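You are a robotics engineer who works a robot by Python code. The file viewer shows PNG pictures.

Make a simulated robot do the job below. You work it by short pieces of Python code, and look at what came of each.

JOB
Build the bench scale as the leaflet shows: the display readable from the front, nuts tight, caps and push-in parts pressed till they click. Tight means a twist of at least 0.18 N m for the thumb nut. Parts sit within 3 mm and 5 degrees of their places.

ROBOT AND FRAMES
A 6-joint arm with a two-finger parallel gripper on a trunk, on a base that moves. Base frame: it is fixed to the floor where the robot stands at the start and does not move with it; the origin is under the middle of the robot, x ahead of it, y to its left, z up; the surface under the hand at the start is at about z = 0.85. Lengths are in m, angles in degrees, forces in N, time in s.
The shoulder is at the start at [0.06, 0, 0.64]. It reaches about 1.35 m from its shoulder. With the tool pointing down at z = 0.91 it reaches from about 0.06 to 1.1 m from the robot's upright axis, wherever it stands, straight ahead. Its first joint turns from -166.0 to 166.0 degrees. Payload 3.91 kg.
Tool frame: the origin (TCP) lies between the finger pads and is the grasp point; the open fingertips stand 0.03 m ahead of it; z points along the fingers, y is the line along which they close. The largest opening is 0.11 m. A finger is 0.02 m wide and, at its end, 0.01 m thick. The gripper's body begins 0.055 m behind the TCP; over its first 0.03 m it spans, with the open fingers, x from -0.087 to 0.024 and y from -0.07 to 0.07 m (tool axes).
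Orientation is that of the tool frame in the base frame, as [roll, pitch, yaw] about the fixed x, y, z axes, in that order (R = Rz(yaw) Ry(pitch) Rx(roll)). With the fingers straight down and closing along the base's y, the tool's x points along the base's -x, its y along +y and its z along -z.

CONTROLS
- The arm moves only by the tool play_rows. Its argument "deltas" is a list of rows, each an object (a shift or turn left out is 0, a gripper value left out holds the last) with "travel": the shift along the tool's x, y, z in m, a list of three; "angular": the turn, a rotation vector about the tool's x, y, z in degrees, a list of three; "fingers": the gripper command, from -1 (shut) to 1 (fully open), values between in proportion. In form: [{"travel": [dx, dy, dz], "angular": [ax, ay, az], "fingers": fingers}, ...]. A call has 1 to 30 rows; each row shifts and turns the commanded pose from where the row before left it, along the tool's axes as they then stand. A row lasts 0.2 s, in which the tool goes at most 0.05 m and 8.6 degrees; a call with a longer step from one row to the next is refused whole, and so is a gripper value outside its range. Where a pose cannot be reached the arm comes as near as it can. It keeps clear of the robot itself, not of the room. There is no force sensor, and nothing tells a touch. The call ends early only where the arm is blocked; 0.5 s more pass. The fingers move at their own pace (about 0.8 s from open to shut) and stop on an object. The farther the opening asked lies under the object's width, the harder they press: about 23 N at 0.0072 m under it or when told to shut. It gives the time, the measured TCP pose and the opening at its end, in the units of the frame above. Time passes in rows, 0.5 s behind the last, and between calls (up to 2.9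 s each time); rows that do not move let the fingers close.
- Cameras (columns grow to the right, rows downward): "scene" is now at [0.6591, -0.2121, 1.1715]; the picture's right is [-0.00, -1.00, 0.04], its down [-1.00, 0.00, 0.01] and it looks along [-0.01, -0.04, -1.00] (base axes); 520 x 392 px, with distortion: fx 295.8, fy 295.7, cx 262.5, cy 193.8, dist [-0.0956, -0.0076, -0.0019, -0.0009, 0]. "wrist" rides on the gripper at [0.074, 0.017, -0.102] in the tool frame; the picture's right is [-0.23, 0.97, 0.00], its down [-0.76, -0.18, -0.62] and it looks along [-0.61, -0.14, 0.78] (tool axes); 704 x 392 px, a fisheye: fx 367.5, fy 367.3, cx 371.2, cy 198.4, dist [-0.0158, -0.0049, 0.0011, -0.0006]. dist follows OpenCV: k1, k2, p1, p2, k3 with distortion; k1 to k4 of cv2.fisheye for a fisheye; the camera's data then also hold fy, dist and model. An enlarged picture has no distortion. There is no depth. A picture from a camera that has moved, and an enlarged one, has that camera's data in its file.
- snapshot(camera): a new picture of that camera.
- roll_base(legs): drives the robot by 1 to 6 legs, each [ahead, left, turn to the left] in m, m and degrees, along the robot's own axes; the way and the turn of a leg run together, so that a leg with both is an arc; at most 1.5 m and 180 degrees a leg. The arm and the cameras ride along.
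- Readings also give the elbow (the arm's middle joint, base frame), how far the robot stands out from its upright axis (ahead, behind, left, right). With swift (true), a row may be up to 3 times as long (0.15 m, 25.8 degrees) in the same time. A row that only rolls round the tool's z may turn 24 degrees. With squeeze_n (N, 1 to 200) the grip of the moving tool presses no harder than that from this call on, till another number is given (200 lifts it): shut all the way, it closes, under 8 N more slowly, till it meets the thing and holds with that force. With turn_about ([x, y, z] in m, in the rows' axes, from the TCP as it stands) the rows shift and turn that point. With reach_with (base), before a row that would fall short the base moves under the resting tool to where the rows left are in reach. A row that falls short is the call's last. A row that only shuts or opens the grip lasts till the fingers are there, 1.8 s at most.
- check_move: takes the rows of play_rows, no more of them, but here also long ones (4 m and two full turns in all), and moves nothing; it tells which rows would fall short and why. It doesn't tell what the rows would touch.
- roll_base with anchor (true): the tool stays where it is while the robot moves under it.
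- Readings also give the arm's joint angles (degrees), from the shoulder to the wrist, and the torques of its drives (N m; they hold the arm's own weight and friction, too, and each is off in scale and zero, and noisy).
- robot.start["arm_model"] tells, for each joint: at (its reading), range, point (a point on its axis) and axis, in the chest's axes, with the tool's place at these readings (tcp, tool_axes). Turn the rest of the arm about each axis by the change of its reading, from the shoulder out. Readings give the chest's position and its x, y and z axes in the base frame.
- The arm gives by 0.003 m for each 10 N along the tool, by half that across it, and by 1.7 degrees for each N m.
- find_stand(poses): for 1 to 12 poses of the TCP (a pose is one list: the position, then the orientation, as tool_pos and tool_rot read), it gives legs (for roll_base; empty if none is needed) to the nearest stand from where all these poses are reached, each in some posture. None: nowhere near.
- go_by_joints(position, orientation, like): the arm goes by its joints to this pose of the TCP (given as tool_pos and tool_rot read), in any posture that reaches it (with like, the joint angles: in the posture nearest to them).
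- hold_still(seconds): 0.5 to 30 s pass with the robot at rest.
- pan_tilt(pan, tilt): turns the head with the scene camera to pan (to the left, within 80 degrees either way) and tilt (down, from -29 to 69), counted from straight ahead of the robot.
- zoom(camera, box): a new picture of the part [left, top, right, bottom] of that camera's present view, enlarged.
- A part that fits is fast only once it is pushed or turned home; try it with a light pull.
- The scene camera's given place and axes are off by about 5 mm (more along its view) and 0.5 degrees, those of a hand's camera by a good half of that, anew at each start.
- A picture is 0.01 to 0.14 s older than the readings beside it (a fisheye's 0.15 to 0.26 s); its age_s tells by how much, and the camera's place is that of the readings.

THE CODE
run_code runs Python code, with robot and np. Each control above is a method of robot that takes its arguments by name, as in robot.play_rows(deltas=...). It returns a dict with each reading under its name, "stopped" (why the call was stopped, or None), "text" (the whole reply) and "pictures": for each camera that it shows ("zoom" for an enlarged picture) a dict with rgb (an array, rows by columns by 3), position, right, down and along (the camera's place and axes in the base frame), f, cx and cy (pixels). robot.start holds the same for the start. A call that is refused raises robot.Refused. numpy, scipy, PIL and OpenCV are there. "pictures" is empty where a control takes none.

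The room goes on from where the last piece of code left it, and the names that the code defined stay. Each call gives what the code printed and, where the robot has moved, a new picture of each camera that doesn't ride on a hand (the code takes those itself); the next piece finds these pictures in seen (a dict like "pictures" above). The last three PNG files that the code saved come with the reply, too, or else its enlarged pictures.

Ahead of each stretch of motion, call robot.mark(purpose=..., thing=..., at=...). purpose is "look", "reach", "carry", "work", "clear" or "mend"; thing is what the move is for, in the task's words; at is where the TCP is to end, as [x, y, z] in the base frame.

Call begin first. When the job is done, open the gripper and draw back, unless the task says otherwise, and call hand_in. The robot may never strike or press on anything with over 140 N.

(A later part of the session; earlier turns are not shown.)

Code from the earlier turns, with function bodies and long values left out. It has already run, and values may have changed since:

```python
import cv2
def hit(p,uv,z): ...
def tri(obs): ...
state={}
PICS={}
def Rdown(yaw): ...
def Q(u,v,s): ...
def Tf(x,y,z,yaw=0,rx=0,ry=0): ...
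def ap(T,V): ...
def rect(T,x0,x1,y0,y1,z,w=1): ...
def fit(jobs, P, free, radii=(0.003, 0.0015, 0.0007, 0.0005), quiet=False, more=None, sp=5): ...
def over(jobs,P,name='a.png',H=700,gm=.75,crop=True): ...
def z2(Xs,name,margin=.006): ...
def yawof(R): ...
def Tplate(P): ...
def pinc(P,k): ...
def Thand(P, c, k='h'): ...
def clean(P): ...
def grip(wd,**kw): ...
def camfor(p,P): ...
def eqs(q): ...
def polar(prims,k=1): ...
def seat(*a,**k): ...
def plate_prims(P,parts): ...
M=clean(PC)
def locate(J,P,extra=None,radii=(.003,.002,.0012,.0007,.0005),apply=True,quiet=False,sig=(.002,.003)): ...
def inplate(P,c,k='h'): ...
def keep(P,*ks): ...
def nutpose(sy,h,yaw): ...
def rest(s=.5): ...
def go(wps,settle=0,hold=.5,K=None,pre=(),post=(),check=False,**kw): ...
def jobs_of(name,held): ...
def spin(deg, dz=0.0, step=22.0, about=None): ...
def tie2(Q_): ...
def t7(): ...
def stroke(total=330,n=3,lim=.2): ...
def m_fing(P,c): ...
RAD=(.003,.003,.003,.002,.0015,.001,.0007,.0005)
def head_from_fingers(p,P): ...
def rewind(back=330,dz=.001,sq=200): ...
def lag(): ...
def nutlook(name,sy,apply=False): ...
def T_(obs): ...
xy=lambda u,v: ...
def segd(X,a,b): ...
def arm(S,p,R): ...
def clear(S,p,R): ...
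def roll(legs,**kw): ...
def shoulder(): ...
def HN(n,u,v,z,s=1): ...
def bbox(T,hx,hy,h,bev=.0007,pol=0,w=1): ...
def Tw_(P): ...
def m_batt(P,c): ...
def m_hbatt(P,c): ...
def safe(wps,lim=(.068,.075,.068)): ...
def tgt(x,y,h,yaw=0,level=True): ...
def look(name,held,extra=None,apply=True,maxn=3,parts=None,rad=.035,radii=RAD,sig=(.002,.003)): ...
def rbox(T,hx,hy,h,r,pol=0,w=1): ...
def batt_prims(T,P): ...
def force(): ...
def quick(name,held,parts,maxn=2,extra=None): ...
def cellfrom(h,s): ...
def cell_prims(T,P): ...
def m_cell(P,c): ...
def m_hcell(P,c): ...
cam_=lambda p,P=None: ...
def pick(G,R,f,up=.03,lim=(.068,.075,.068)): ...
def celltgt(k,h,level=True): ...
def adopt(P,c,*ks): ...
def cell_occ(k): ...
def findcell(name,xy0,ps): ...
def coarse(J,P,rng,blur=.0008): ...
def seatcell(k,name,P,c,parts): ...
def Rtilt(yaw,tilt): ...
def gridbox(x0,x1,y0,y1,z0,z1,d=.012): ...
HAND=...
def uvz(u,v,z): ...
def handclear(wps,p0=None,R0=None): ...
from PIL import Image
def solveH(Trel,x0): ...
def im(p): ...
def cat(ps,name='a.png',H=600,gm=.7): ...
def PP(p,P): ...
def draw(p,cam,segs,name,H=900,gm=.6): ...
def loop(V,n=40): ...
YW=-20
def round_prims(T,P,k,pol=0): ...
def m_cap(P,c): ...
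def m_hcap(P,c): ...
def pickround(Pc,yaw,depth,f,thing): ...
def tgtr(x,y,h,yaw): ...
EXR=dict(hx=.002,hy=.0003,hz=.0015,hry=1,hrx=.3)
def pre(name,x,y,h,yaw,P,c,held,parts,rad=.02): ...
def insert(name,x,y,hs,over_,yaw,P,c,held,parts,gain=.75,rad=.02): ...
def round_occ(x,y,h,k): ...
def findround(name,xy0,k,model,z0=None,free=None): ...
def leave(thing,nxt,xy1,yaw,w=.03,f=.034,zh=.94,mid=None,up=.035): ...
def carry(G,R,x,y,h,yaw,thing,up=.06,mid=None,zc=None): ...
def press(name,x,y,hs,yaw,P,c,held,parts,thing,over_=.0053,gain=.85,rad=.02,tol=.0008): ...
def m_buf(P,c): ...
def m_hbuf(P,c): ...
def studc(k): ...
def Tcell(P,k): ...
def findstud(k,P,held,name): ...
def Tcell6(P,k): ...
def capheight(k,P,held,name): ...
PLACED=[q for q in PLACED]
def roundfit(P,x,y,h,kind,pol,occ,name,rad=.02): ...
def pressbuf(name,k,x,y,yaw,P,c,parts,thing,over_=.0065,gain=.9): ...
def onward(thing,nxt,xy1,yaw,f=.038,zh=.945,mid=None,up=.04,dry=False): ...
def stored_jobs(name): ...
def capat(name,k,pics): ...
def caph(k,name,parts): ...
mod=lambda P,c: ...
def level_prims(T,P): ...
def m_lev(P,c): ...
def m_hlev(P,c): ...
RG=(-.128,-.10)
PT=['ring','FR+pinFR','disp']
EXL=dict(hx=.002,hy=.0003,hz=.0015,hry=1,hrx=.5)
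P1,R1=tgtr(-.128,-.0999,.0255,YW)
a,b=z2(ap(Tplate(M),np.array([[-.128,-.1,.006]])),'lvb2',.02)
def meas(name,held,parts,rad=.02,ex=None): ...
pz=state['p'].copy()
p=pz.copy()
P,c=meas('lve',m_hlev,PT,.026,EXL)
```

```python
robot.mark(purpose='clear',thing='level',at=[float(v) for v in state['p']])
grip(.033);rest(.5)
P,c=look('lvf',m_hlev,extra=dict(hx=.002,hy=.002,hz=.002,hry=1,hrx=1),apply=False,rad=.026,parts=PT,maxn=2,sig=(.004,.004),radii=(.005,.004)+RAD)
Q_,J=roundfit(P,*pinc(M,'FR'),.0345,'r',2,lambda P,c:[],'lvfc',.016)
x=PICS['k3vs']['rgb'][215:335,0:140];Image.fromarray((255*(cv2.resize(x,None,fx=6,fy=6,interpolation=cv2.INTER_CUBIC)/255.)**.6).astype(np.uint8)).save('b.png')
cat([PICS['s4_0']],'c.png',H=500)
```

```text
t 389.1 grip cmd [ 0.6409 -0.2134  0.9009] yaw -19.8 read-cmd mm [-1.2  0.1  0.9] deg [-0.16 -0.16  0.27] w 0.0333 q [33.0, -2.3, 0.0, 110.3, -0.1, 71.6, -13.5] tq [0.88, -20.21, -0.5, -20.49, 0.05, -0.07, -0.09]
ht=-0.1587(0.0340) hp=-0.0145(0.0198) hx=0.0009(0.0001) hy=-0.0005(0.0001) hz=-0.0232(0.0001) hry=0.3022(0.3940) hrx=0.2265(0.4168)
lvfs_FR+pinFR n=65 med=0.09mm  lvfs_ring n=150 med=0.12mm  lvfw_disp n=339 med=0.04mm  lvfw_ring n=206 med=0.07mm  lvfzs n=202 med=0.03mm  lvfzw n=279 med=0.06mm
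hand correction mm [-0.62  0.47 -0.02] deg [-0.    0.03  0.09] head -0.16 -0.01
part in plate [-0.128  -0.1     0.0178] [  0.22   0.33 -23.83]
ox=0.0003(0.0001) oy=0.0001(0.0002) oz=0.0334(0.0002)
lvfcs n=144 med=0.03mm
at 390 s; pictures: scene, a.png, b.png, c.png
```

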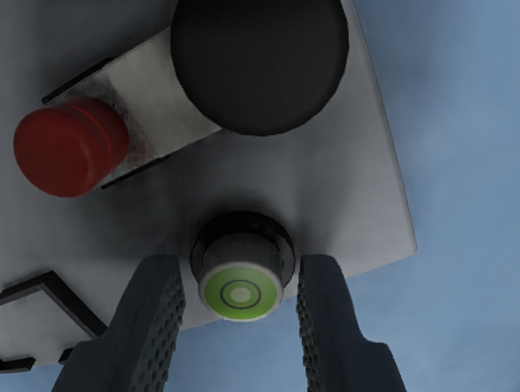

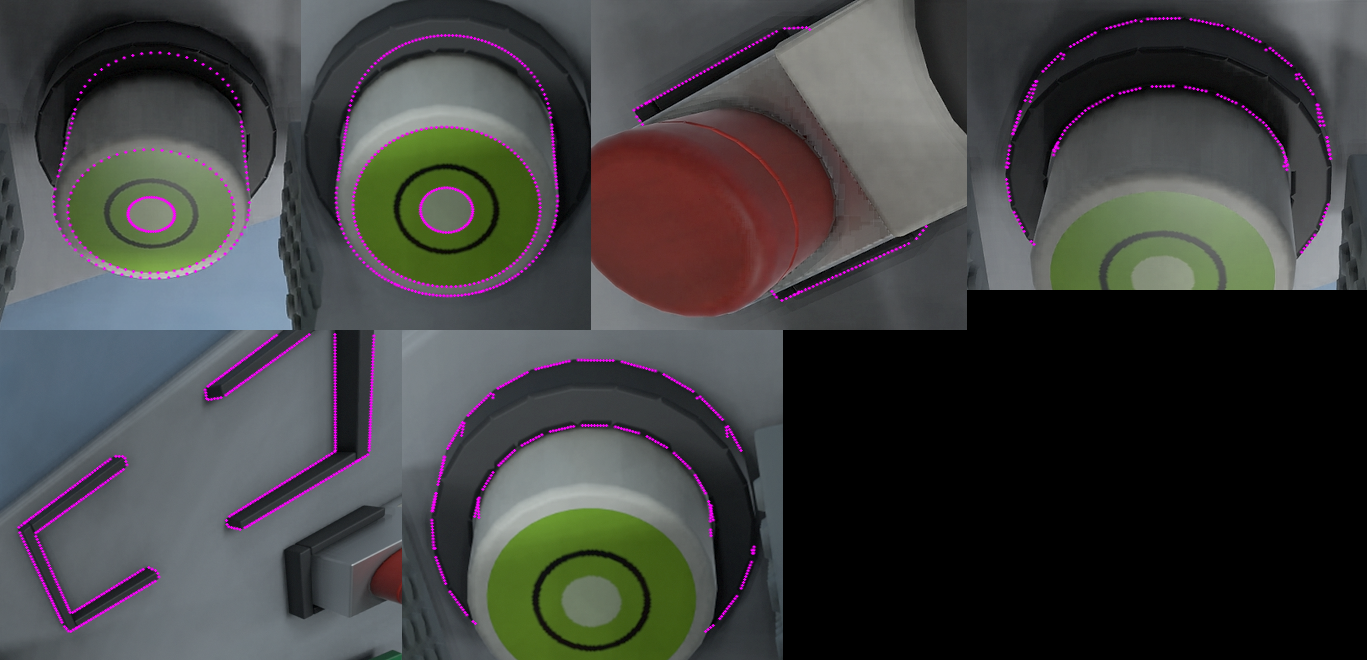

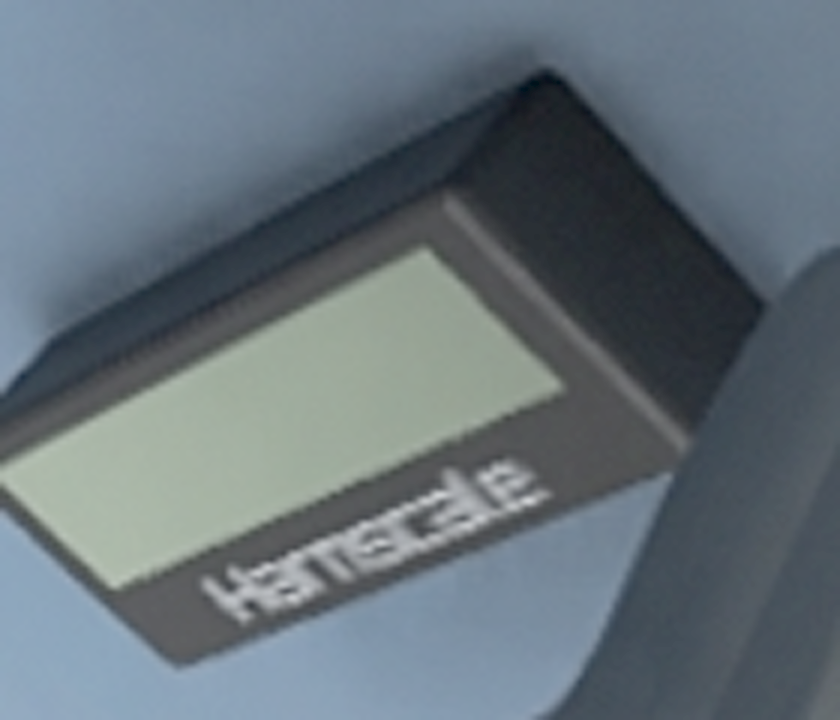

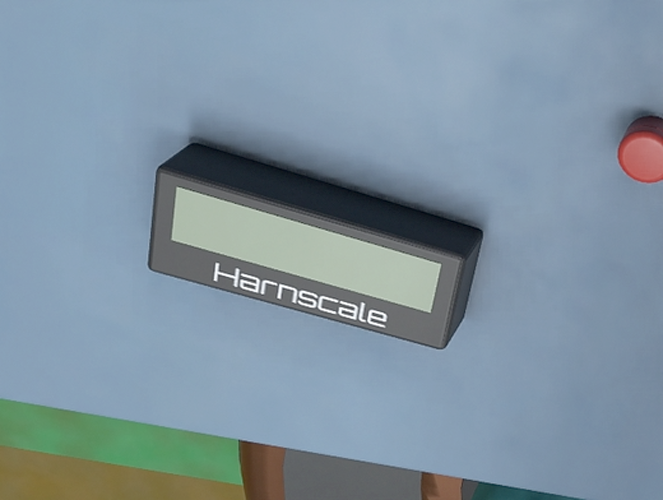

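```python
PLACED.append(round_occ(*RG,.0178,'l'))
cm=cam_(PICS['k3vs'])
pts=np.array([hit(cm,Q(u,v,6)+[0,215],.870) for u,v in[(448,197),(690,455),(180,668)]]);print(pts)
cen=(pts[0]+pts[2])/2;d=pts[2]-pts[1];ang=np.degrees(np.arctan2(d[1],d[0]));print(cen,ang,np.linalg.norm(d),np.linalg.norm(pts[0]-pts[1]))
DS=(cen[0],cen[1]);YD=ang-180
state['p']=c['tp'].copy()
p0=state['p'].copy();H1=np.array([*DS,.95])
wps=[dict(p=p0+[0,0,.05],R=state['R'],v=.025,r=.022),dict(p=H1+[.015,-.012,.012],R=Rdown(YD),f=.054,r=.02),dict(p=H1,v=.025)]
handclear(wps);safe(wps);handclear([dict(p=H1-[0,0,.06])],H1,Rdown(YD));print(YD)
```

```text
[[ 0.4564 -0.1015  0.87  ]
 [ 0.4281 -0.089   0.87  ]
 [ 0.4572 -0.0184  0.87  ]]
[ 0.4568 -0.06    0.87  ] 67.59458452127897 0.07632620808368537 0.030960554652216074
16 {'fing/table': 41}
clearance mm [239. 454. 231.]
3 {'head/table': 59, 'fing/table': 9}
-112.40541547872103
at 390 s; pictures: none, as the robot has not moved
```

```python
robot.mark(purpose='reach',thing='display',at=[float(v) for v in H1])
go(wps)
a,b=z2([[*DS,.862]],'dsz',.05)
cat([a,b],gm=.7,H=700)
```

```text
t 394.4 rows 16 cmd [ 0.4568 -0.06    0.95  ] yaw -112.4 read-cmd mm [ 0.3  1.8 -2. ] deg [-0.   -0.    0.01] w 0.0542 q [28.0, -26.7, 0.0, 125.3, 0.0, 81.3, 84.2] tq [0.7, 2.7, 0.3, -20.41, -0.23, -0.1, -0.01]
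at 394 s; pictures: scene, a.png
```

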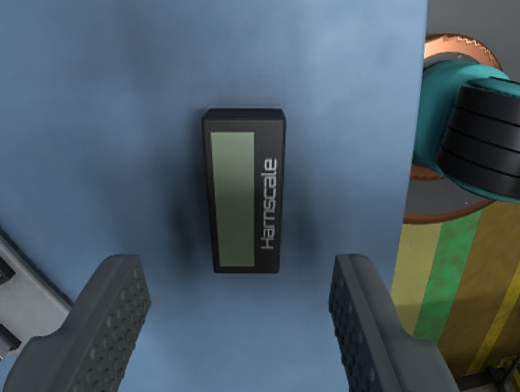

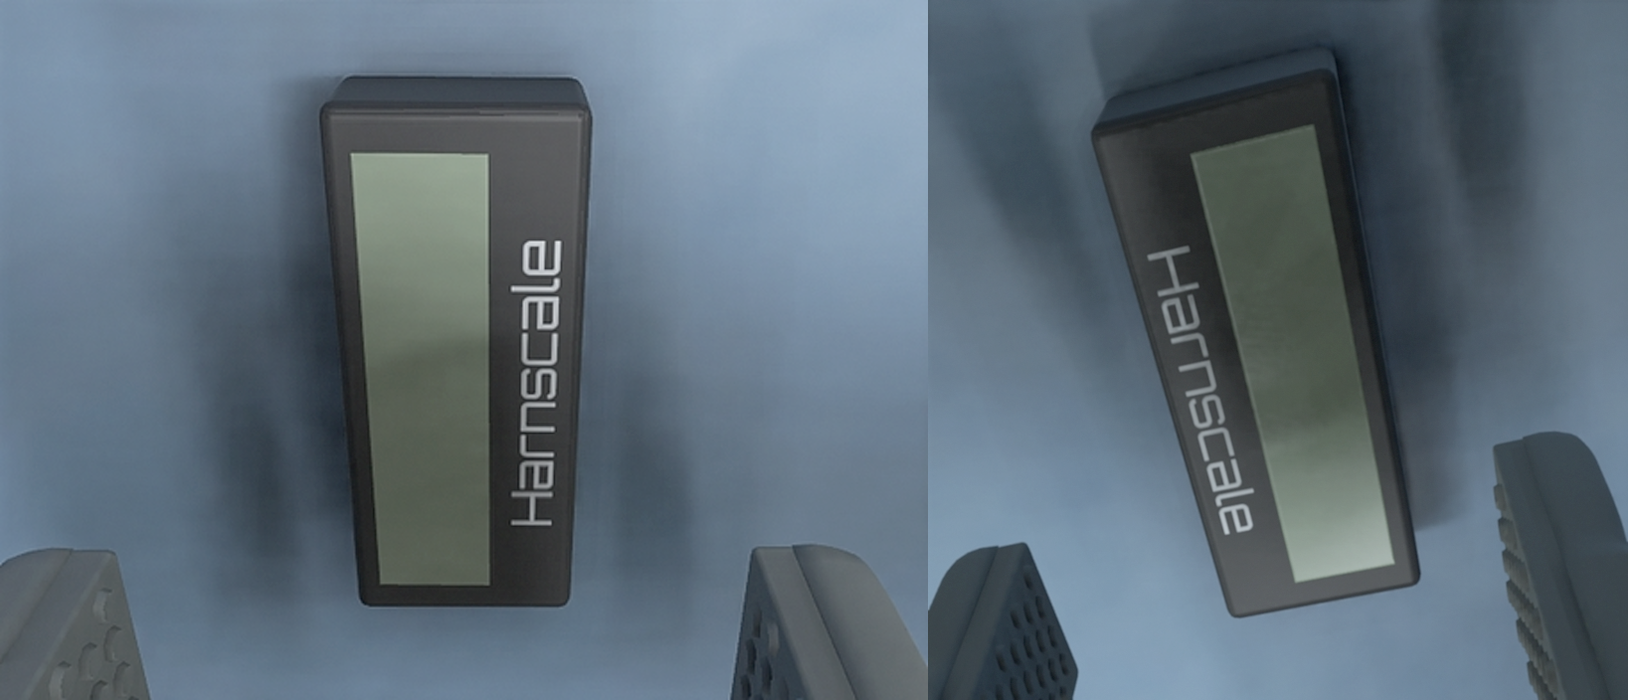

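```python
def disp_prims(T,P): return [rbox(T,P['Dx'],P['Dy'],P['Dh'],P['Dr'],pol=1),rect(T,P['Dw0'],P['Dw1'],-P['Dwy'],P['Dwy'],.0002,1.3)]
def m_disp(P,c): return disp_prims(Tw_(P),P)
def m_hdisp(P,c): return disp_prims(Thand(P,c),P)
sa,sb=700/a['rgb'].shape[0],700/b['rgb'].shape[0];wa=int(a['rgb'].shape[1]*sa)
W4=[tri([(cam_(a),Q(*u,sa)),(cam_(b),Q(v[0]-wa,v[1],sb))]) for u,v in[((351,153),(1394,563)),((488,154),(1296,581)),((490,585),(1191,155)),((379,584),(1313,125))]]
for w in W4: print(w)
W4=np.array([w[0] for w in W4]);wc=W4.mean(0);d=W4[3]+W4[2]-W4[0]-W4[1];yw=np.degrees(np.arctan2(d[1],d[0]))-90
print(wc,yw,np.linalg.norm(d)/2,np.linalg.norm(W4[0]-W4[1]))
M.update(Dx=.017,Dy=.04,Dh=.02,Dr=.0015,Dw0=-.0045,Dw1=.0135,Dwy=.033)
Pc=dict(M,x=wc[0]-.0045*np.cos(np.radians(yw)),y=wc[1]-.0045*np.sin(np.radians(yw)),z=wc[2],yaw=yw)
Jc=[(a,m_disp),(b,m_disp)]
Pc=clean(fit(Jc,Pc,dict(x=.003,y=.003,z=.002,yaw=2,Dx=.002,Dy=.002,Dh=.003,Dr=.0005,Dw0=.002,Dw1=.002,Dwy=.002,ht=.1,hp=.1),radii=(.002,.0015,.001,.001,.0007,.0005,.0005)))
over(Jc,Pc,H=700)
```

```text
(array([ 0.4571, -0.0933,  0.8709]), [array([1.7, 0.3]), array([2.3, 0.2])])
(array([ 0.4417, -0.0867,  0.8707]), [array([1.1, 0.2]), array([ 1.5, -0.1])])
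(array([ 0.4681, -0.0244,  0.8716]), [array([0.7, 0.1]), array([ 1.5, -0.2])])
(array([ 0.4837, -0.031 ,  0.8714]), [array([1.8, 0.3]), array([ 3.8, -0.1])])
[ 0.4626 -0.0589  0.8712] -23.05861613870752 0.06768301681284333 0.016779918800535046
x=0.4581(0.0001) y=-0.0568(0.0002) z=0.8709(0.0005) yaw=-23.0186(0.0632) Dx=0.0167(0.0001) Dy=0.0396(0.0002) Dh=0.0218(0.0010) Dr=0.0016(0.0003) Dw0=-0.0039(0.0001) Dw1=0.0130(0.0001) Dwy=0.0339(0.0001) ht=-0.2036(0.0915) hp=0.1577(0.0205)
dszs n=279 med=0.03mm  dszw n=376 med=0.03mm
at 394 s; pictures: a.png
```

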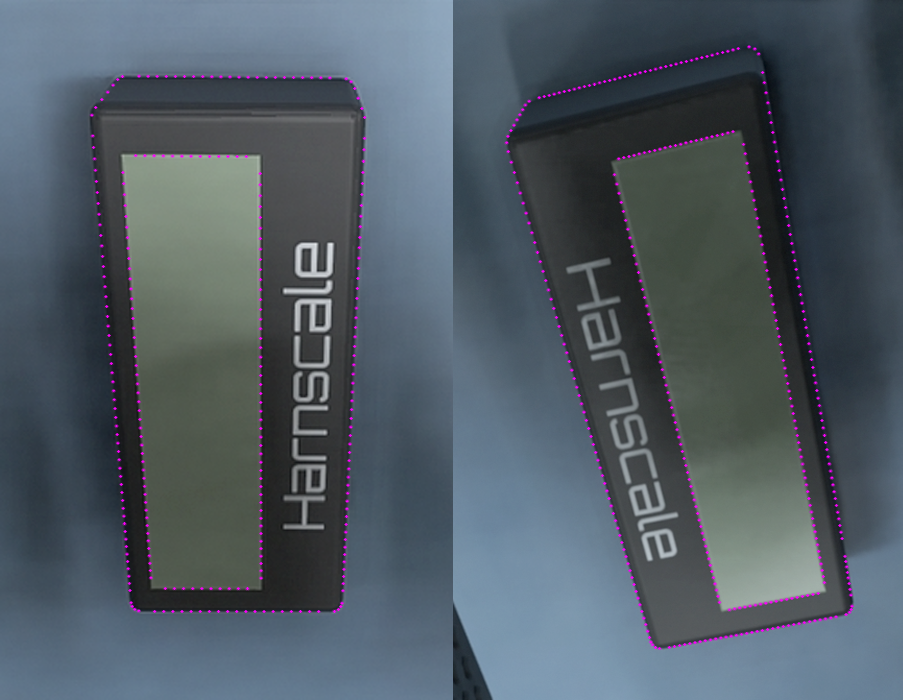

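```python
for k in('Dx','Dy','Dh','Dr','Dw0','Dw1','Dwy'): M[k]=Pc[k]
M.update(ht=-.17,hp=.08)
G,R=pickround(Pc,Pc['yaw']-90,.010,.052,'display');M['hyaw']=90.
DC=(-.128,.01)
pp,RR=tgt(*DC,.034,0,True);print(pp,yawof(RR))
wps=[dict(p=G+[0,0,.06],R=R,v=.025,r=.035),dict(p=pp+[-.012,.003,.018],R=RR,r=.015),dict(p=pp,v=.012)]
handclear(wps);safe(wps)
robot.mark(purpose='carry',thing='display',at=[float(x) for x in pp])
go(wps);tq0=np.array(state['tq'])
PT=['disp','FL+pinFL','FR+pinFR','ring']
EXD=dict(hx=.002,hy=.0005,hz=.002,hyaw=.5,hry=.5,hrx=1)
P,c=look('dsa',m_hdisp,extra=EXD,apply=False,rad=.05,parts=PT,radii=(.004,)+RAD)
```

```text
clearance mm [310. 503. 282.]
t 395.8 rows 4 cmd [ 0.4581 -0.0568  0.8909] yaw -113.0 read-cmd mm [0.4 0.8 0.5] deg [-0.04 -0.09  0.02] w 0.0523 q [27.5, -25.9, 0.0, 130.8, 0.0, 74.9, 85.2] tq [0.29, 1.79, -0.44, -19.99, -0.25, -0.15, -0.06]
t 397.0 grip cmd [ 0.4581 -0.0568  0.8909] yaw -113.0 read-cmd mm [0.5 0.8 0.5] deg [-0.09  0.04  0.02] w 0.0332 q [27.5, -25.8, 0.0, 130.8, -0.1, 75.0, 85.3] tq [0.07, 1.33, -0.16, -20.35, -0.17, -0.06, 0.02]
[ 0.633  -0.104   0.9139] -85.85505995222874
9 {'fing/table': 31}
clearance mm [310. 469. 249.]
t 399.9 rows 9 cmd [ 0.633  -0.104   0.9139] yaw -85.9 read-cmd mm [ 1.  -0.3  0.6] deg [-0.09 -0.11 -0.04] w 0.0332 q [23.1, -8.0, 0.0, 114.7, -0.1, 73.2, 62.6] tq [0.73, -14.44, -0.35, -20.79, -0.16, 0.04, -0.03]
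ht=-0.2084(0.0336) hp=0.1396(0.0165) hx=-0.0001(0.0001) hy=-0.0001(0.0000) hz=-0.0207(0.0001) hyaw=89.9146(0.0765) hry=-0.0127(0.2826) hrx=0.0316(0.1440)
dsas_disp n=144 med=0.03mm  dsas_FL+pinFL n=42 med=0.21mm  dsaw_FL+pinFL n=133 med=0.04mm  dsaw_disp n=253 med=0.05mm  dsazs n=189 med=0.06mm  dsazw n=258 med=0.07mm
hand correction mm [-0.22 -1.46 -0.  ] deg [-0.02 -0.02 -0.04] head -0.21 0.14
part in plate [-0.1281  0.0085  0.0334] [-0.02 -0.06 -0.14]
at 400 s; pictures: scene, a.png
```

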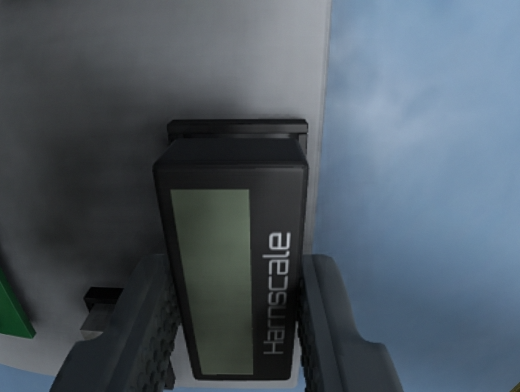

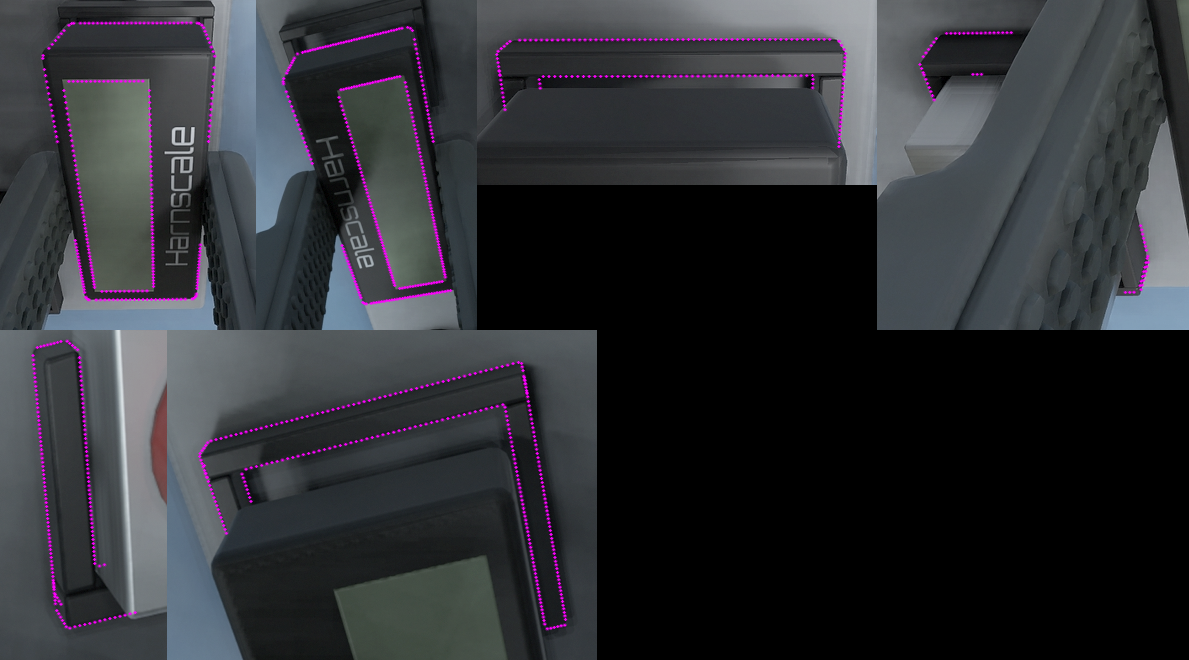

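```python
adopt(P,c,'hx','hy','hz','hyaw')
P1,R1=tgt(-.128,.0098,.0302,0,True)
go([dict(p=P1,R=R1,v=.002)],K=0);print(force())
P,c=look('dsb',m_hdisp,extra=EXD,apply=False,rad=.05,parts=PT)
a,_=z2(ap(Tplate(M),np.array([[-.128,-.03,.008]])),'dsb2',.024);_,b=z2(ap(Tplate(M),np.array([[-.128,.05,.008]])),'dsb3',.024);cat([a,b],'b.png',gm=.45)
```

```text
t 401.1 rows 2 cmd [ 0.6331 -0.1043  0.9108] yaw -85.8 read-cmd mm [1.  0.7 1.4] deg [-0.09 -0.11 -0.13] w 0.0332 q [23.0, -8.0, 0.0, 114.9, -0.1, 72.9, 62.8] tq [0.79, -14.96, -0.39, -20.62, -0.16, -0.08, 0.01]
-0.3
ht=-0.2046(0.0325) hp=0.1373(0.0159) hx=-0.0001(0.0001) hy=-0.0000(0.0000) hz=-0.0207(0.0001) hyaw=89.9081(0.0772) hry=-0.0498(0.2919) hrx=0.0302(0.1448)
dsbs_disp n=165 med=0.03mm  dsbs_FL+pinFL n=45 med=0.16mm  dsbw_FL+pinFL n=134 med=0.04mm  dsbw_disp n=248 med=0.03mm  dsbzs n=189 med=0.07mm  dsbzw n=258 med=0.08mm
hand correction mm [ 0.75 -0.18  0.63] deg [-0.04 -0.01 -0.12] head -0.2 0.14
part in plate [-0.1272  0.0095  0.0308] [-0.01 -0.06 -0.13]
at 401 s; pictures: scene, a.png, b.png
```

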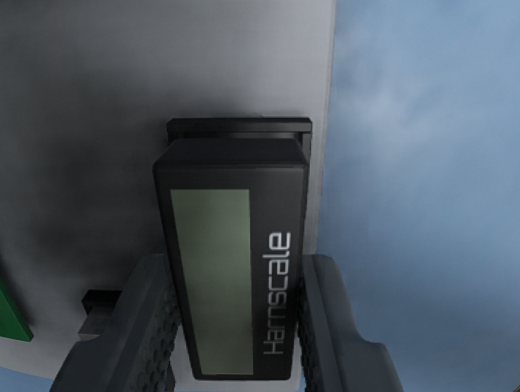

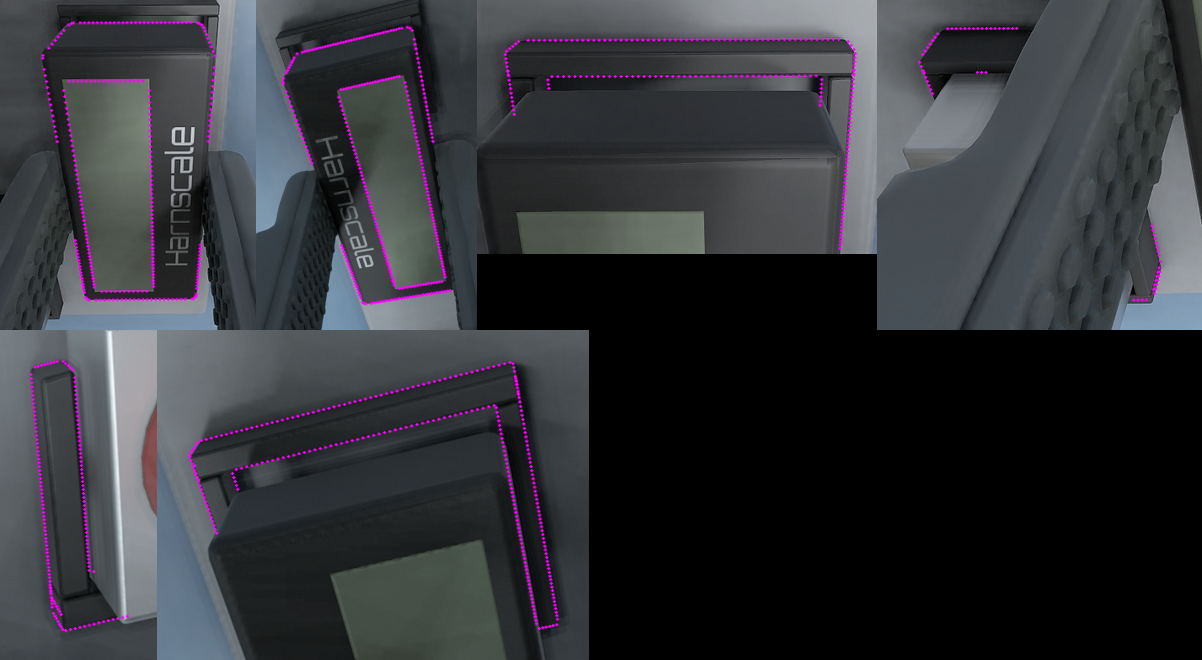

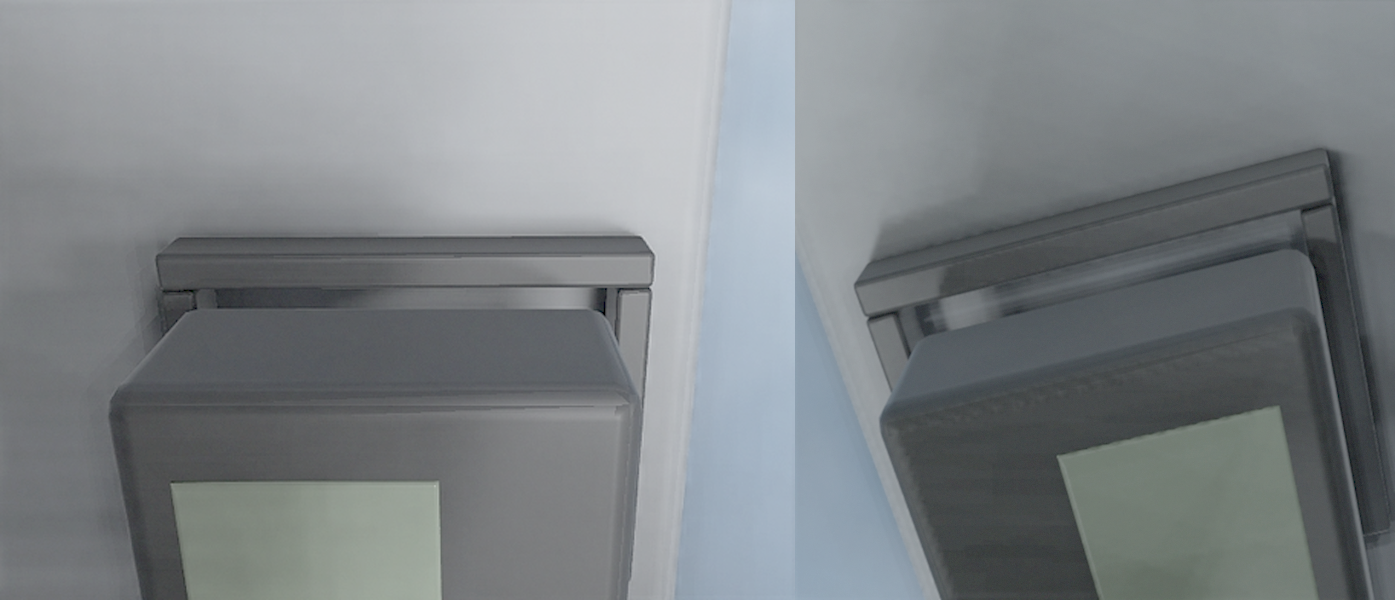

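```python
adopt(P,c,'hx','hy','hz','hyaw')
P1,R1=tgt(-.1279,.0099,.0293,-.08,True)
go([dict(p=P1,R=R1,v=.002)],K=0);print(force())
P,c=look('dsc',m_hdisp,extra=EXD,apply=False,rad=.05,parts=PT)
a,_=z2(ap(Tplate(M),np.array([[-.128,-.03,.008]])),'dsc2',.024);_,b=z2(ap(Tplate(M),np.array([[-.128,.05,.008]])),'dsc3',.024);cat([a,b],'b.png',gm=.45)
```

```text
t 402.2 rows 1 cmd [ 0.6332 -0.1042  0.9099] yaw -85.8 read-cmd mm [0.2 1.1 0.9] deg [-0.09 -0.11 -0.06] w 0.0332 q [23.0, -8.1, 0.0, 115.1, -0.2, 72.8, 62.8] tq [0.68, -14.45, 0.11, -20.04, -0.12, -0.02, -0.07]
0.7
ht=-0.2258(0.0385) hp=0.1402(0.0176) hx=-0.0001(0.0001) hy=-0.0000(0.0000) hz=-0.0207(0.0001) hyaw=89.9080(0.0767) hry=-0.0083(0.2845) hrx=0.0716(0.1450)
dscs_disp n=79 med=0.02mm  dscs_FL+pinFL n=41 med=0.24mm  dscw_FL+pinFL n=133 med=0.04mm  dscw_disp n=244 med=0.05mm  dsczs n=189 med=0.06mm  dsczw n=258 med=0.08mm
hand correction mm [-0.54  0.01  0.24] deg [-0.   -0.01 -0.07] head -0.23 0.14
part in plate [-0.1284  0.01    0.0296] [ 0.07 -0.02 -0.15]
at 402 s; pictures: scene, a.png, b.png
```

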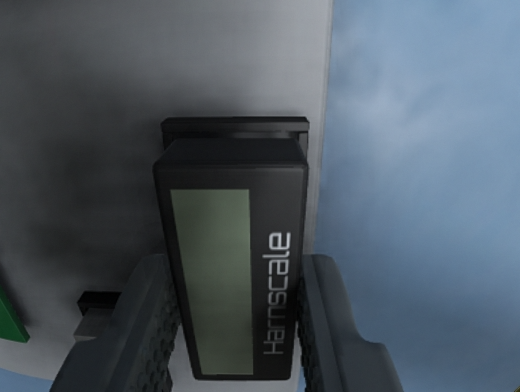

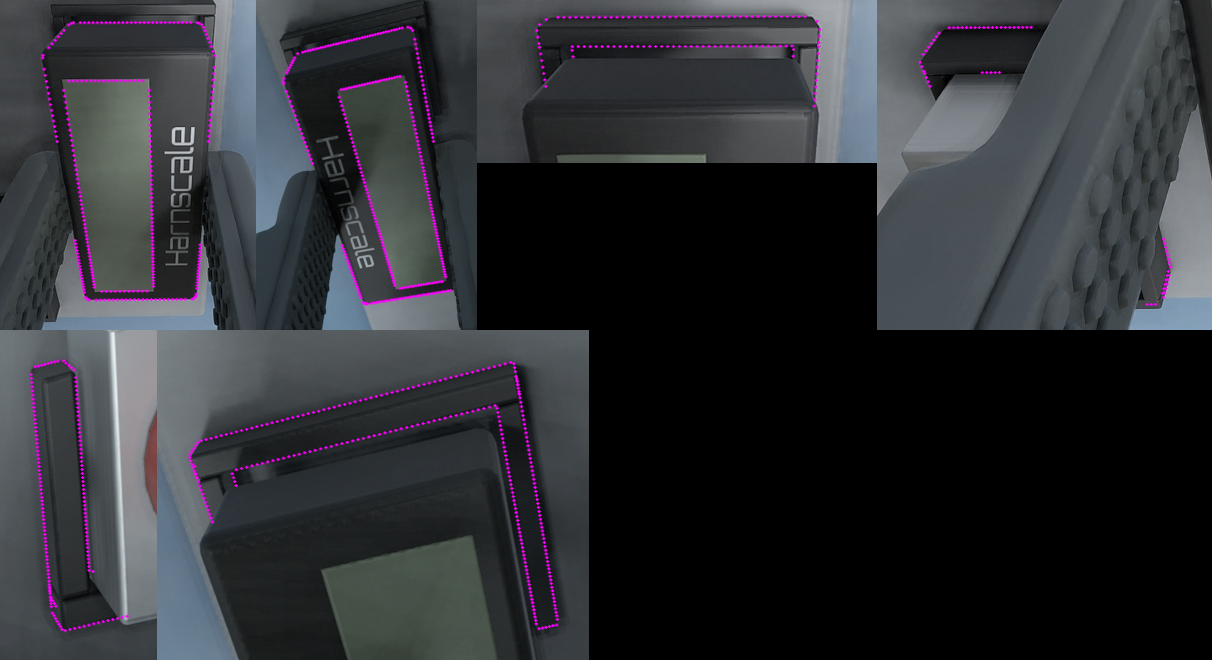

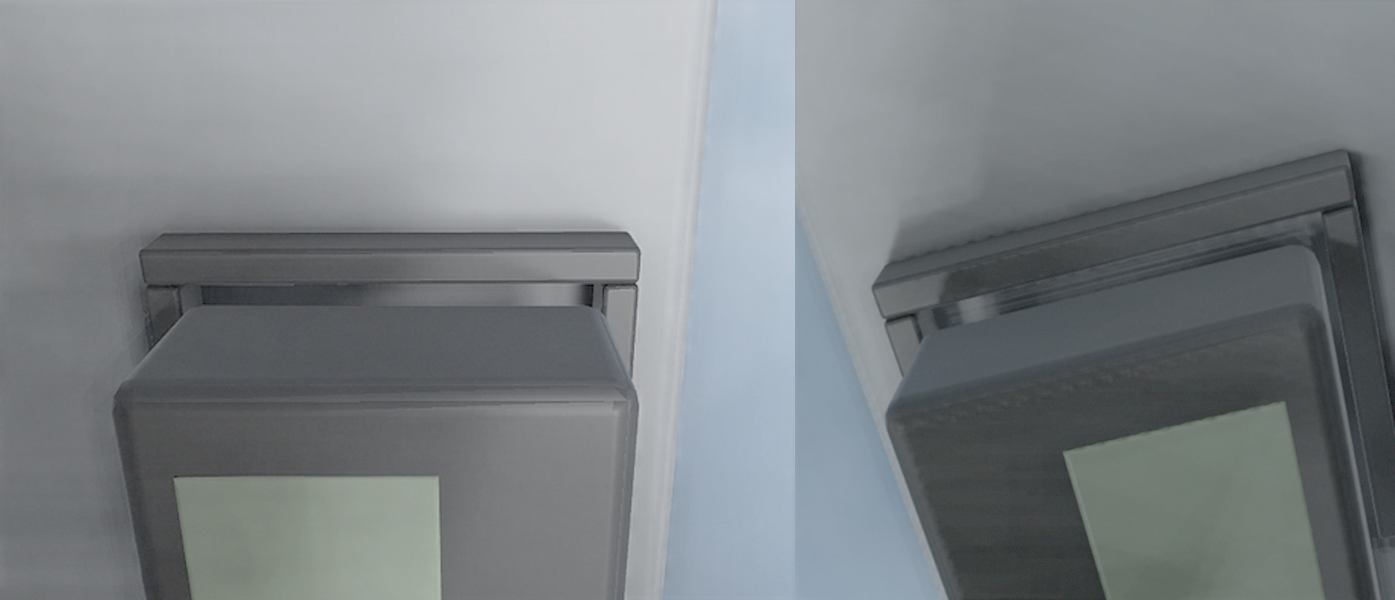

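```python
adopt(P,c,'hx','hy','hz','hyaw');pz=state['p'].copy()
robot.mark(purpose='work',thing='display',at=[float(v) for v in pz-[0,0,.008]])
go([dict(p=pz+[.0001,0,-.0098],v=.003)],K=0);print('force',force())
P,c=meas('dsd',m_hdisp,PT,.05,EXD)
```

```text
t 403.9 rows 4 cmd [ 0.6328 -0.1042  0.9004] yaw -85.9 read-cmd mm [ 0.2 -0.6  2.8] deg [-0.18 -0.2   0.01] w 0.0332 q [22.9, -7.9, 0.0, 115.7, -0.3, 71.9, 62.9] tq [-0.79, -9.97, 0.05, -15.39, 0.18, 0.01, -0.02]
force 9.5
ht=-0.2666(0.0401) hp=0.1382(0.0192) hx=-0.0001(0.0001) hy=-0.0000(0.0000) hz=-0.0207(0.0001) hyaw=89.8997(0.0776) hry=-0.0037(0.2914) hrx=0.1697(0.1418)
dsds_disp n=92 med=0.04mm  dsdw_FL+pinFL n=136 med=0.03mm  dsdw_disp n=239 med=0.05mm  dsdzs n=189 med=0.07mm  dsdzw n=258 med=0.06mm
hand correction mm [-0.12  0.17  3.  ] deg [ 0.01 -0.07 -0.01] head -0.27 0.14
part in plate [-0.1284  0.0102  0.0228] [ 0.18 -0.09 -0.17]
at 404 s; pictures: scene, a.png
```

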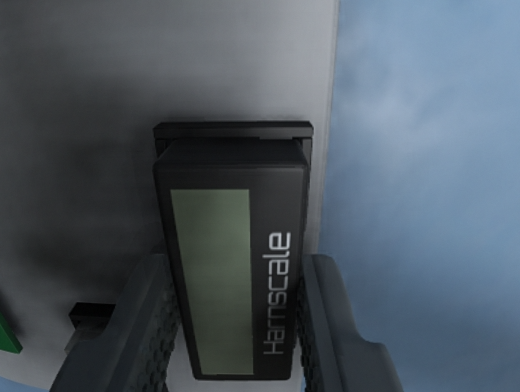

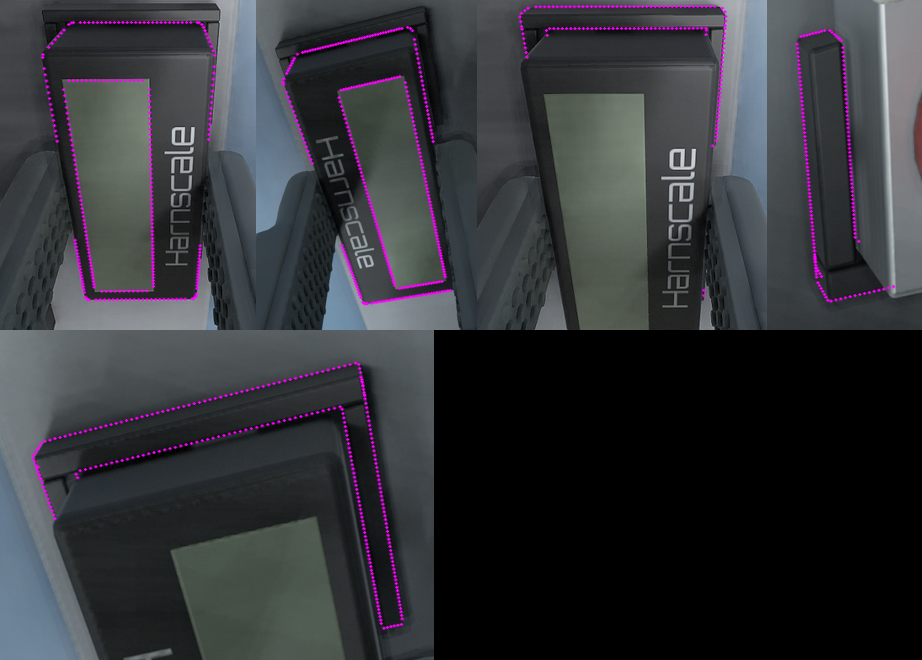

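```python
keep(P,'hx','hy','hz');pz=state['p'].copy()
go([dict(p=pz-[0,0,.0065],v=.003)],K=0);print('force',force())
P,c=meas('dse',m_hdisp,PT,.05,EXD);keep(P,'hx','hy','hz')
```

```text
t 405.2 rows 3 cmd [ 0.6328 -0.1042  0.8939] yaw -85.9 read-cmd mm [0.2 0.2 7.2] deg [ 0.02 -0.19  0.01] w 0.0332 q [23.0, -7.7, 0.0, 115.9, 0.0, 71.7, 62.7] tq [0.95, -5.88, -0.11, -11.47, -0.41, -0.47, -0.09]
force 17.2
ht=0.1035(0.0491) hp=0.1588(0.0195) hx=0.0002(0.0001) hy=-0.0001(0.0000) hz=-0.0212(0.0001) hyaw=89.9675(0.0804) hry=0.1756(0.2611) hrx=-0.4897(0.1672)
dses_disp n=88 med=0.22mm  dsew_FL+pinFL n=137 med=0.04mm  dsew_disp n=208 med=0.07mm  dsezs n=187 med=0.07mm  dsezw n=257 med=0.06mm
hand correction mm [0.07 0.09 6.5 ] deg [ 0.1  -0.07  0.01] head 0.1 0.16
part in plate [-0.1283  0.0098  0.0192] [-0.4   0.09 -0.08]
at 405 s; pictures: scene, a.png
```

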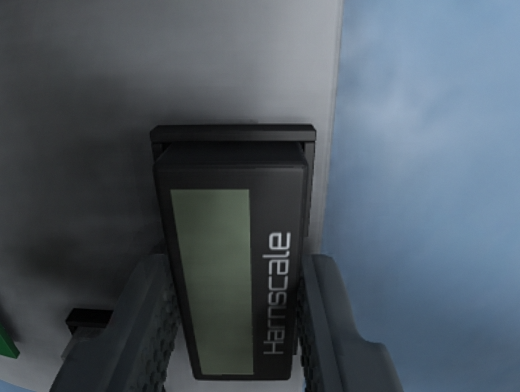

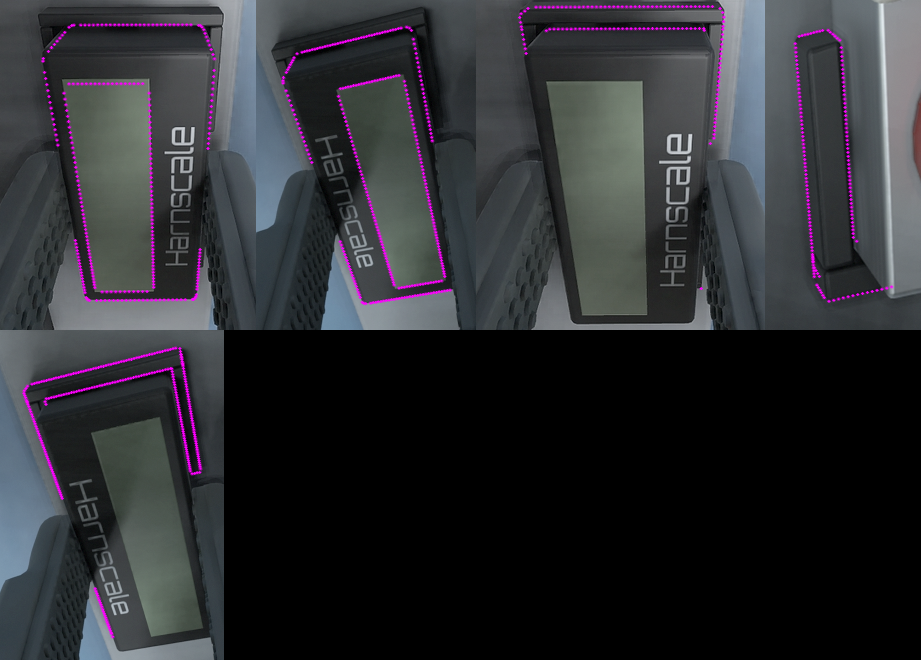

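```python
M.update(hx=-.0001,hy=0.,hz=-.0207,hyaw=89.91,ht=-.22,hp=.14)
def m_hdisp2(P,c):
    T=Thand(P,c);o=disp_prims(T,P);o[0]['E']=[];return o+[rbox(T,P['Dx'],P['Dy'],.004,P['Dr'],pol=0,w=.0001)][:0]
try:
    P,c=look('dsf',m_hdisp2,extra=dict(hx=.0005,hy=.0003,hz=.001,hyaw=.3,hry=.3,hrx=.5),apply=False,rad=.05,parts=PT,maxn=3,sig=(.007,.003),radii=(.008,.006,.004)+RAD)
except Exception as e:
    import traceback;traceback.print_exc()
```

```text
ht=0.1940(0.0514) hp=0.1035(0.0259) hx=-0.0001(0.0001) hy=-0.0000(0.0000) hz=-0.0207(0.0002) hyaw=89.9174(0.0903) hry=0.0491(0.2909) hrx=-0.0717(0.2354)
dsfs_disp n=89 med=0.09mm  dsfw_FL+pinFL n=137 med=0.04mm  dsfw_disp n=190 med=0.05mm  dsfzs n=86 med=0.05mm  dsfzw n=134 med=0.03mm
hand correction mm [0.05 0.17 6.61] deg [ 0.01 -0.02 -0.06] head 0.19 0.1
part in plate [-0.1283  0.0101  0.0199] [-0.06  0.01 -0.2 ]
at 405 s; pictures: a.png
```

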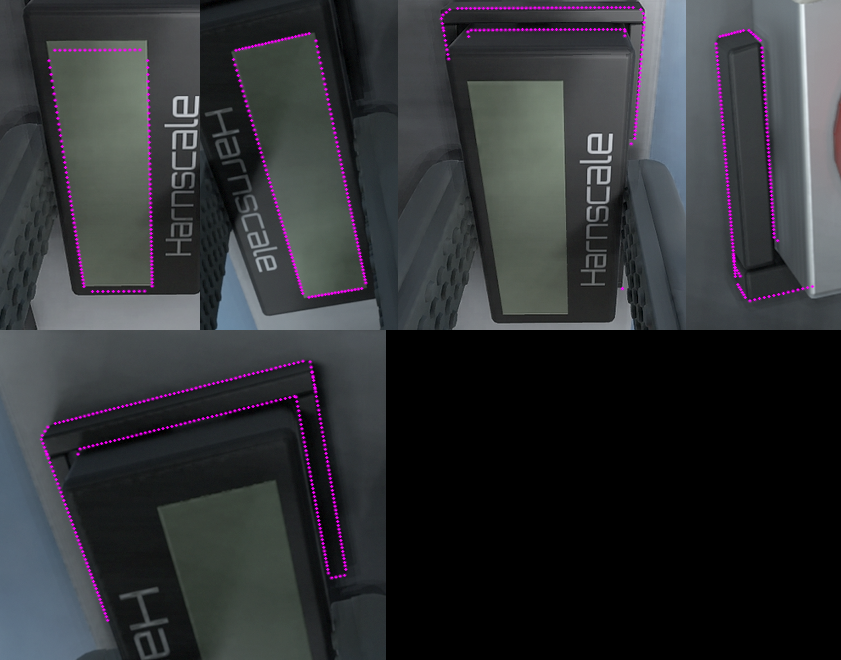

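```python
M.update(hx=-.0001,hy=0.,hz=-.0207,hyaw=89.91,ht=-.22,hp=.14)
ztrue=c['tp'][2]
p=pz.copy();p[2]=ztrue+.0019
go([dict(p=p,v=.004)],K=0);print('pull force',force())
sv=state['p'].copy();state['p'][2]=ztrue
def lookd(name,ex):
    M.update(ht=-.22,hp=.14)
    return look(name,m_hdisp2,extra=ex,apply=False,rad=.05,parts=PT,maxn=3,sig=(.003,.003),radii=(.002,.002,.0015,.001,.0007,.0005))
P,c=lookd('dsg',dict(hx=.0005,hy=.0003,hz=.001,hyaw=.3,hry=.3,hrx=.5));state['p']=sv
```

```text
t 406.5 rows 3 cmd [ 0.6328 -0.1042  0.9024] yaw -85.9 read-cmd mm [ 0.2  0.3 -1.2] deg [-0.09 -0.1   0.01] w 0.0332 q [23.0, -7.9, 0.0, 115.9, -0.1, 71.7, 62.8] tq [-0.01, -16.38, -0.31, -20.61, 0.16, 0.09, 0.03]
pull force -1.6
ht=-0.2240(0.0387) hp=0.1207(0.0206) hx=-0.0002(0.0001) hy=-0.0000(0.0000) hz=-0.0205(0.0001) hyaw=89.8951(0.0885) hry=-0.0187(0.2876) hrx=0.0956(0.1783)
dsgs_disp n=95 med=0.03mm  dsgw_FL+pinFL n=138 med=0.03mm  dsgw_disp n=282 med=0.04mm  dsgzs n=86 med=0.02mm  dsgzw n=134 med=0.02mm
hand correction mm [0.08 0.22 0.08] deg [ 0.02 -0.01 -0.02] head -0.22 0.12
part in plate [-0.1282  0.0102  0.0202] [ 0.11 -0.04 -0.19]
at 407 s; pictures: scene, a.png
```

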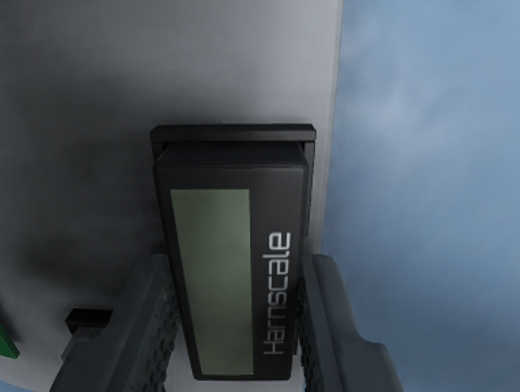

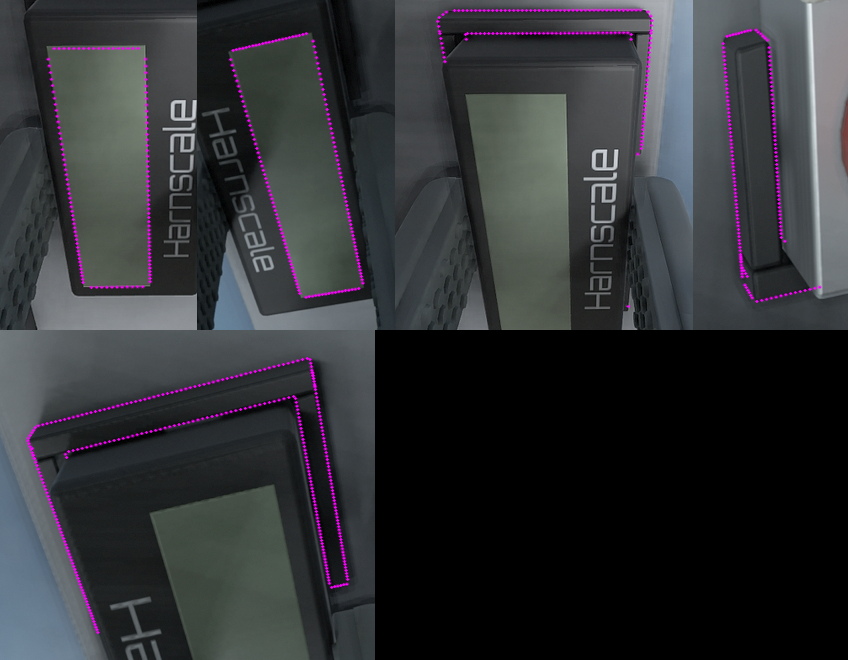

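```python
robot.mark(purpose='clear',thing='display',at=[float(v) for v in state['p']])
grip(.044);rest(.5)
M['hz']=-.022
P,c=lookd('dsh',dict(hx=.002,hy=.002,hz=.002,hyaw=.5,hry=.5,hrx=.5))
state['p'],state['R']=c['tp'].copy(),c['tR'].copy()
PLACED.append(lambda P:[rbox(Tplate(P)@Tf(*DC,.02,0),.017,.04,.02,.0015)])
for k,V in HAND.items(): print(k,len(V),V.min(0).round(3),V.max(0).round(3))
for n in('scene','wrist'):
    cm=camfor(PICS['dshz'+n[0]],M);print(n,(cm['tR'].T@(cm['position']-cm['tp'])).round(4))
print(robot.start['arm_model'])
```

```text
t 407.3 grip cmd [ 0.6328 -0.1042  0.9024] yaw -85.9 read-cmd mm [0.7 2.  0. ] deg [ 0.01 -0.09  0.01] w 0.0442 q [22.9, -7.9, 0.0, 115.8, -0.1, 71.8, 62.8] tq [0.28, -14.02, -0.05, -20.14, -0.19, 0.03, -0.03]
ht=-0.2075(0.0387) hp=0.1283(0.0181) hx=0.0005(0.0001) hy=0.0001(0.0000) hz=-0.0215(0.0001) hyaw=89.8864(0.0914) hry=-0.0668(0.4491) hrx=0.0496(0.1789)
dshs_disp n=109 med=0.04mm  dshw_FL+pinFL n=137 med=0.03mm  dshw_disp n=280 med=0.10mm  dshzs n=86 med=0.02mm  dshzw n=134 med=0.02mm
hand correction mm [-0.12  0.79 -0.94] deg [ 0.03 -0.04 -0.02] head -0.21 0.13
part in plate [-0.1282  0.0102  0.0201] [ 0.07 -0.12 -0.19]
body 480 [-0.03 -0.07 -0.14] [ 0.026  0.07  -0.055]
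head 504 [-0.125 -0.03  -0.16 ] [-0.045  0.03  -0.02 ]
cam 180 [ 0.04  -0.015 -0.135] [ 0.1   0.05 -0.08]
fing 297 [-0.01  -0.032 -0.055] [0.01  0.032 0.03 ]
scene [-0.0619 -0.0063 -0.0363]
wrist [ 0.0729  0.0193 -0.1   ]
{'at': [23.06, -5.31, 0.0, 88.81, 0.03, 96.42, -23.05], 'range': [[-164.0, 164.0], [-84.0, 118.0], [0.0, 0.0], [2.0, 147.0], [-164.0, 164.0], [-115.0, 115.0], [-172.0, 172.0]], 'point': [[-0.0012, 0.0003, -0.1493], [-0.0015, 0.0004, 0.0007], [-0.0171, 0.007, 0.1777], [-0.0111, 0.0042, 0.5952], [0.144, -0.0618, 0.6614], [0.484, -0.2066, 0.7044], [0.4843, -0.2067, 0.6344]], 'axis': [[0.0024, -0.0006, -1.0], [0.3917, 0.9201, 0.0004], [0.0, 0.0, 0.0], [0.3917, 0.9201, 0.0004], [0.9139, -0.3891, 0.1157], [0.3916, 0.9201, 0.0009], [0.0039, -0.0007, -1.0]], 'slides': [False, False, False, False, False, False, False], 'tcp': [0.4848, -0.2068, 0.4994], 'tool_axes': [[-1.0, 0.0002, -0.0039], [0.0002, 1.0, -0.0007], [0.0039, -0.0007, -1.0]]}
at 408 s; pictures: scene, a.png
```

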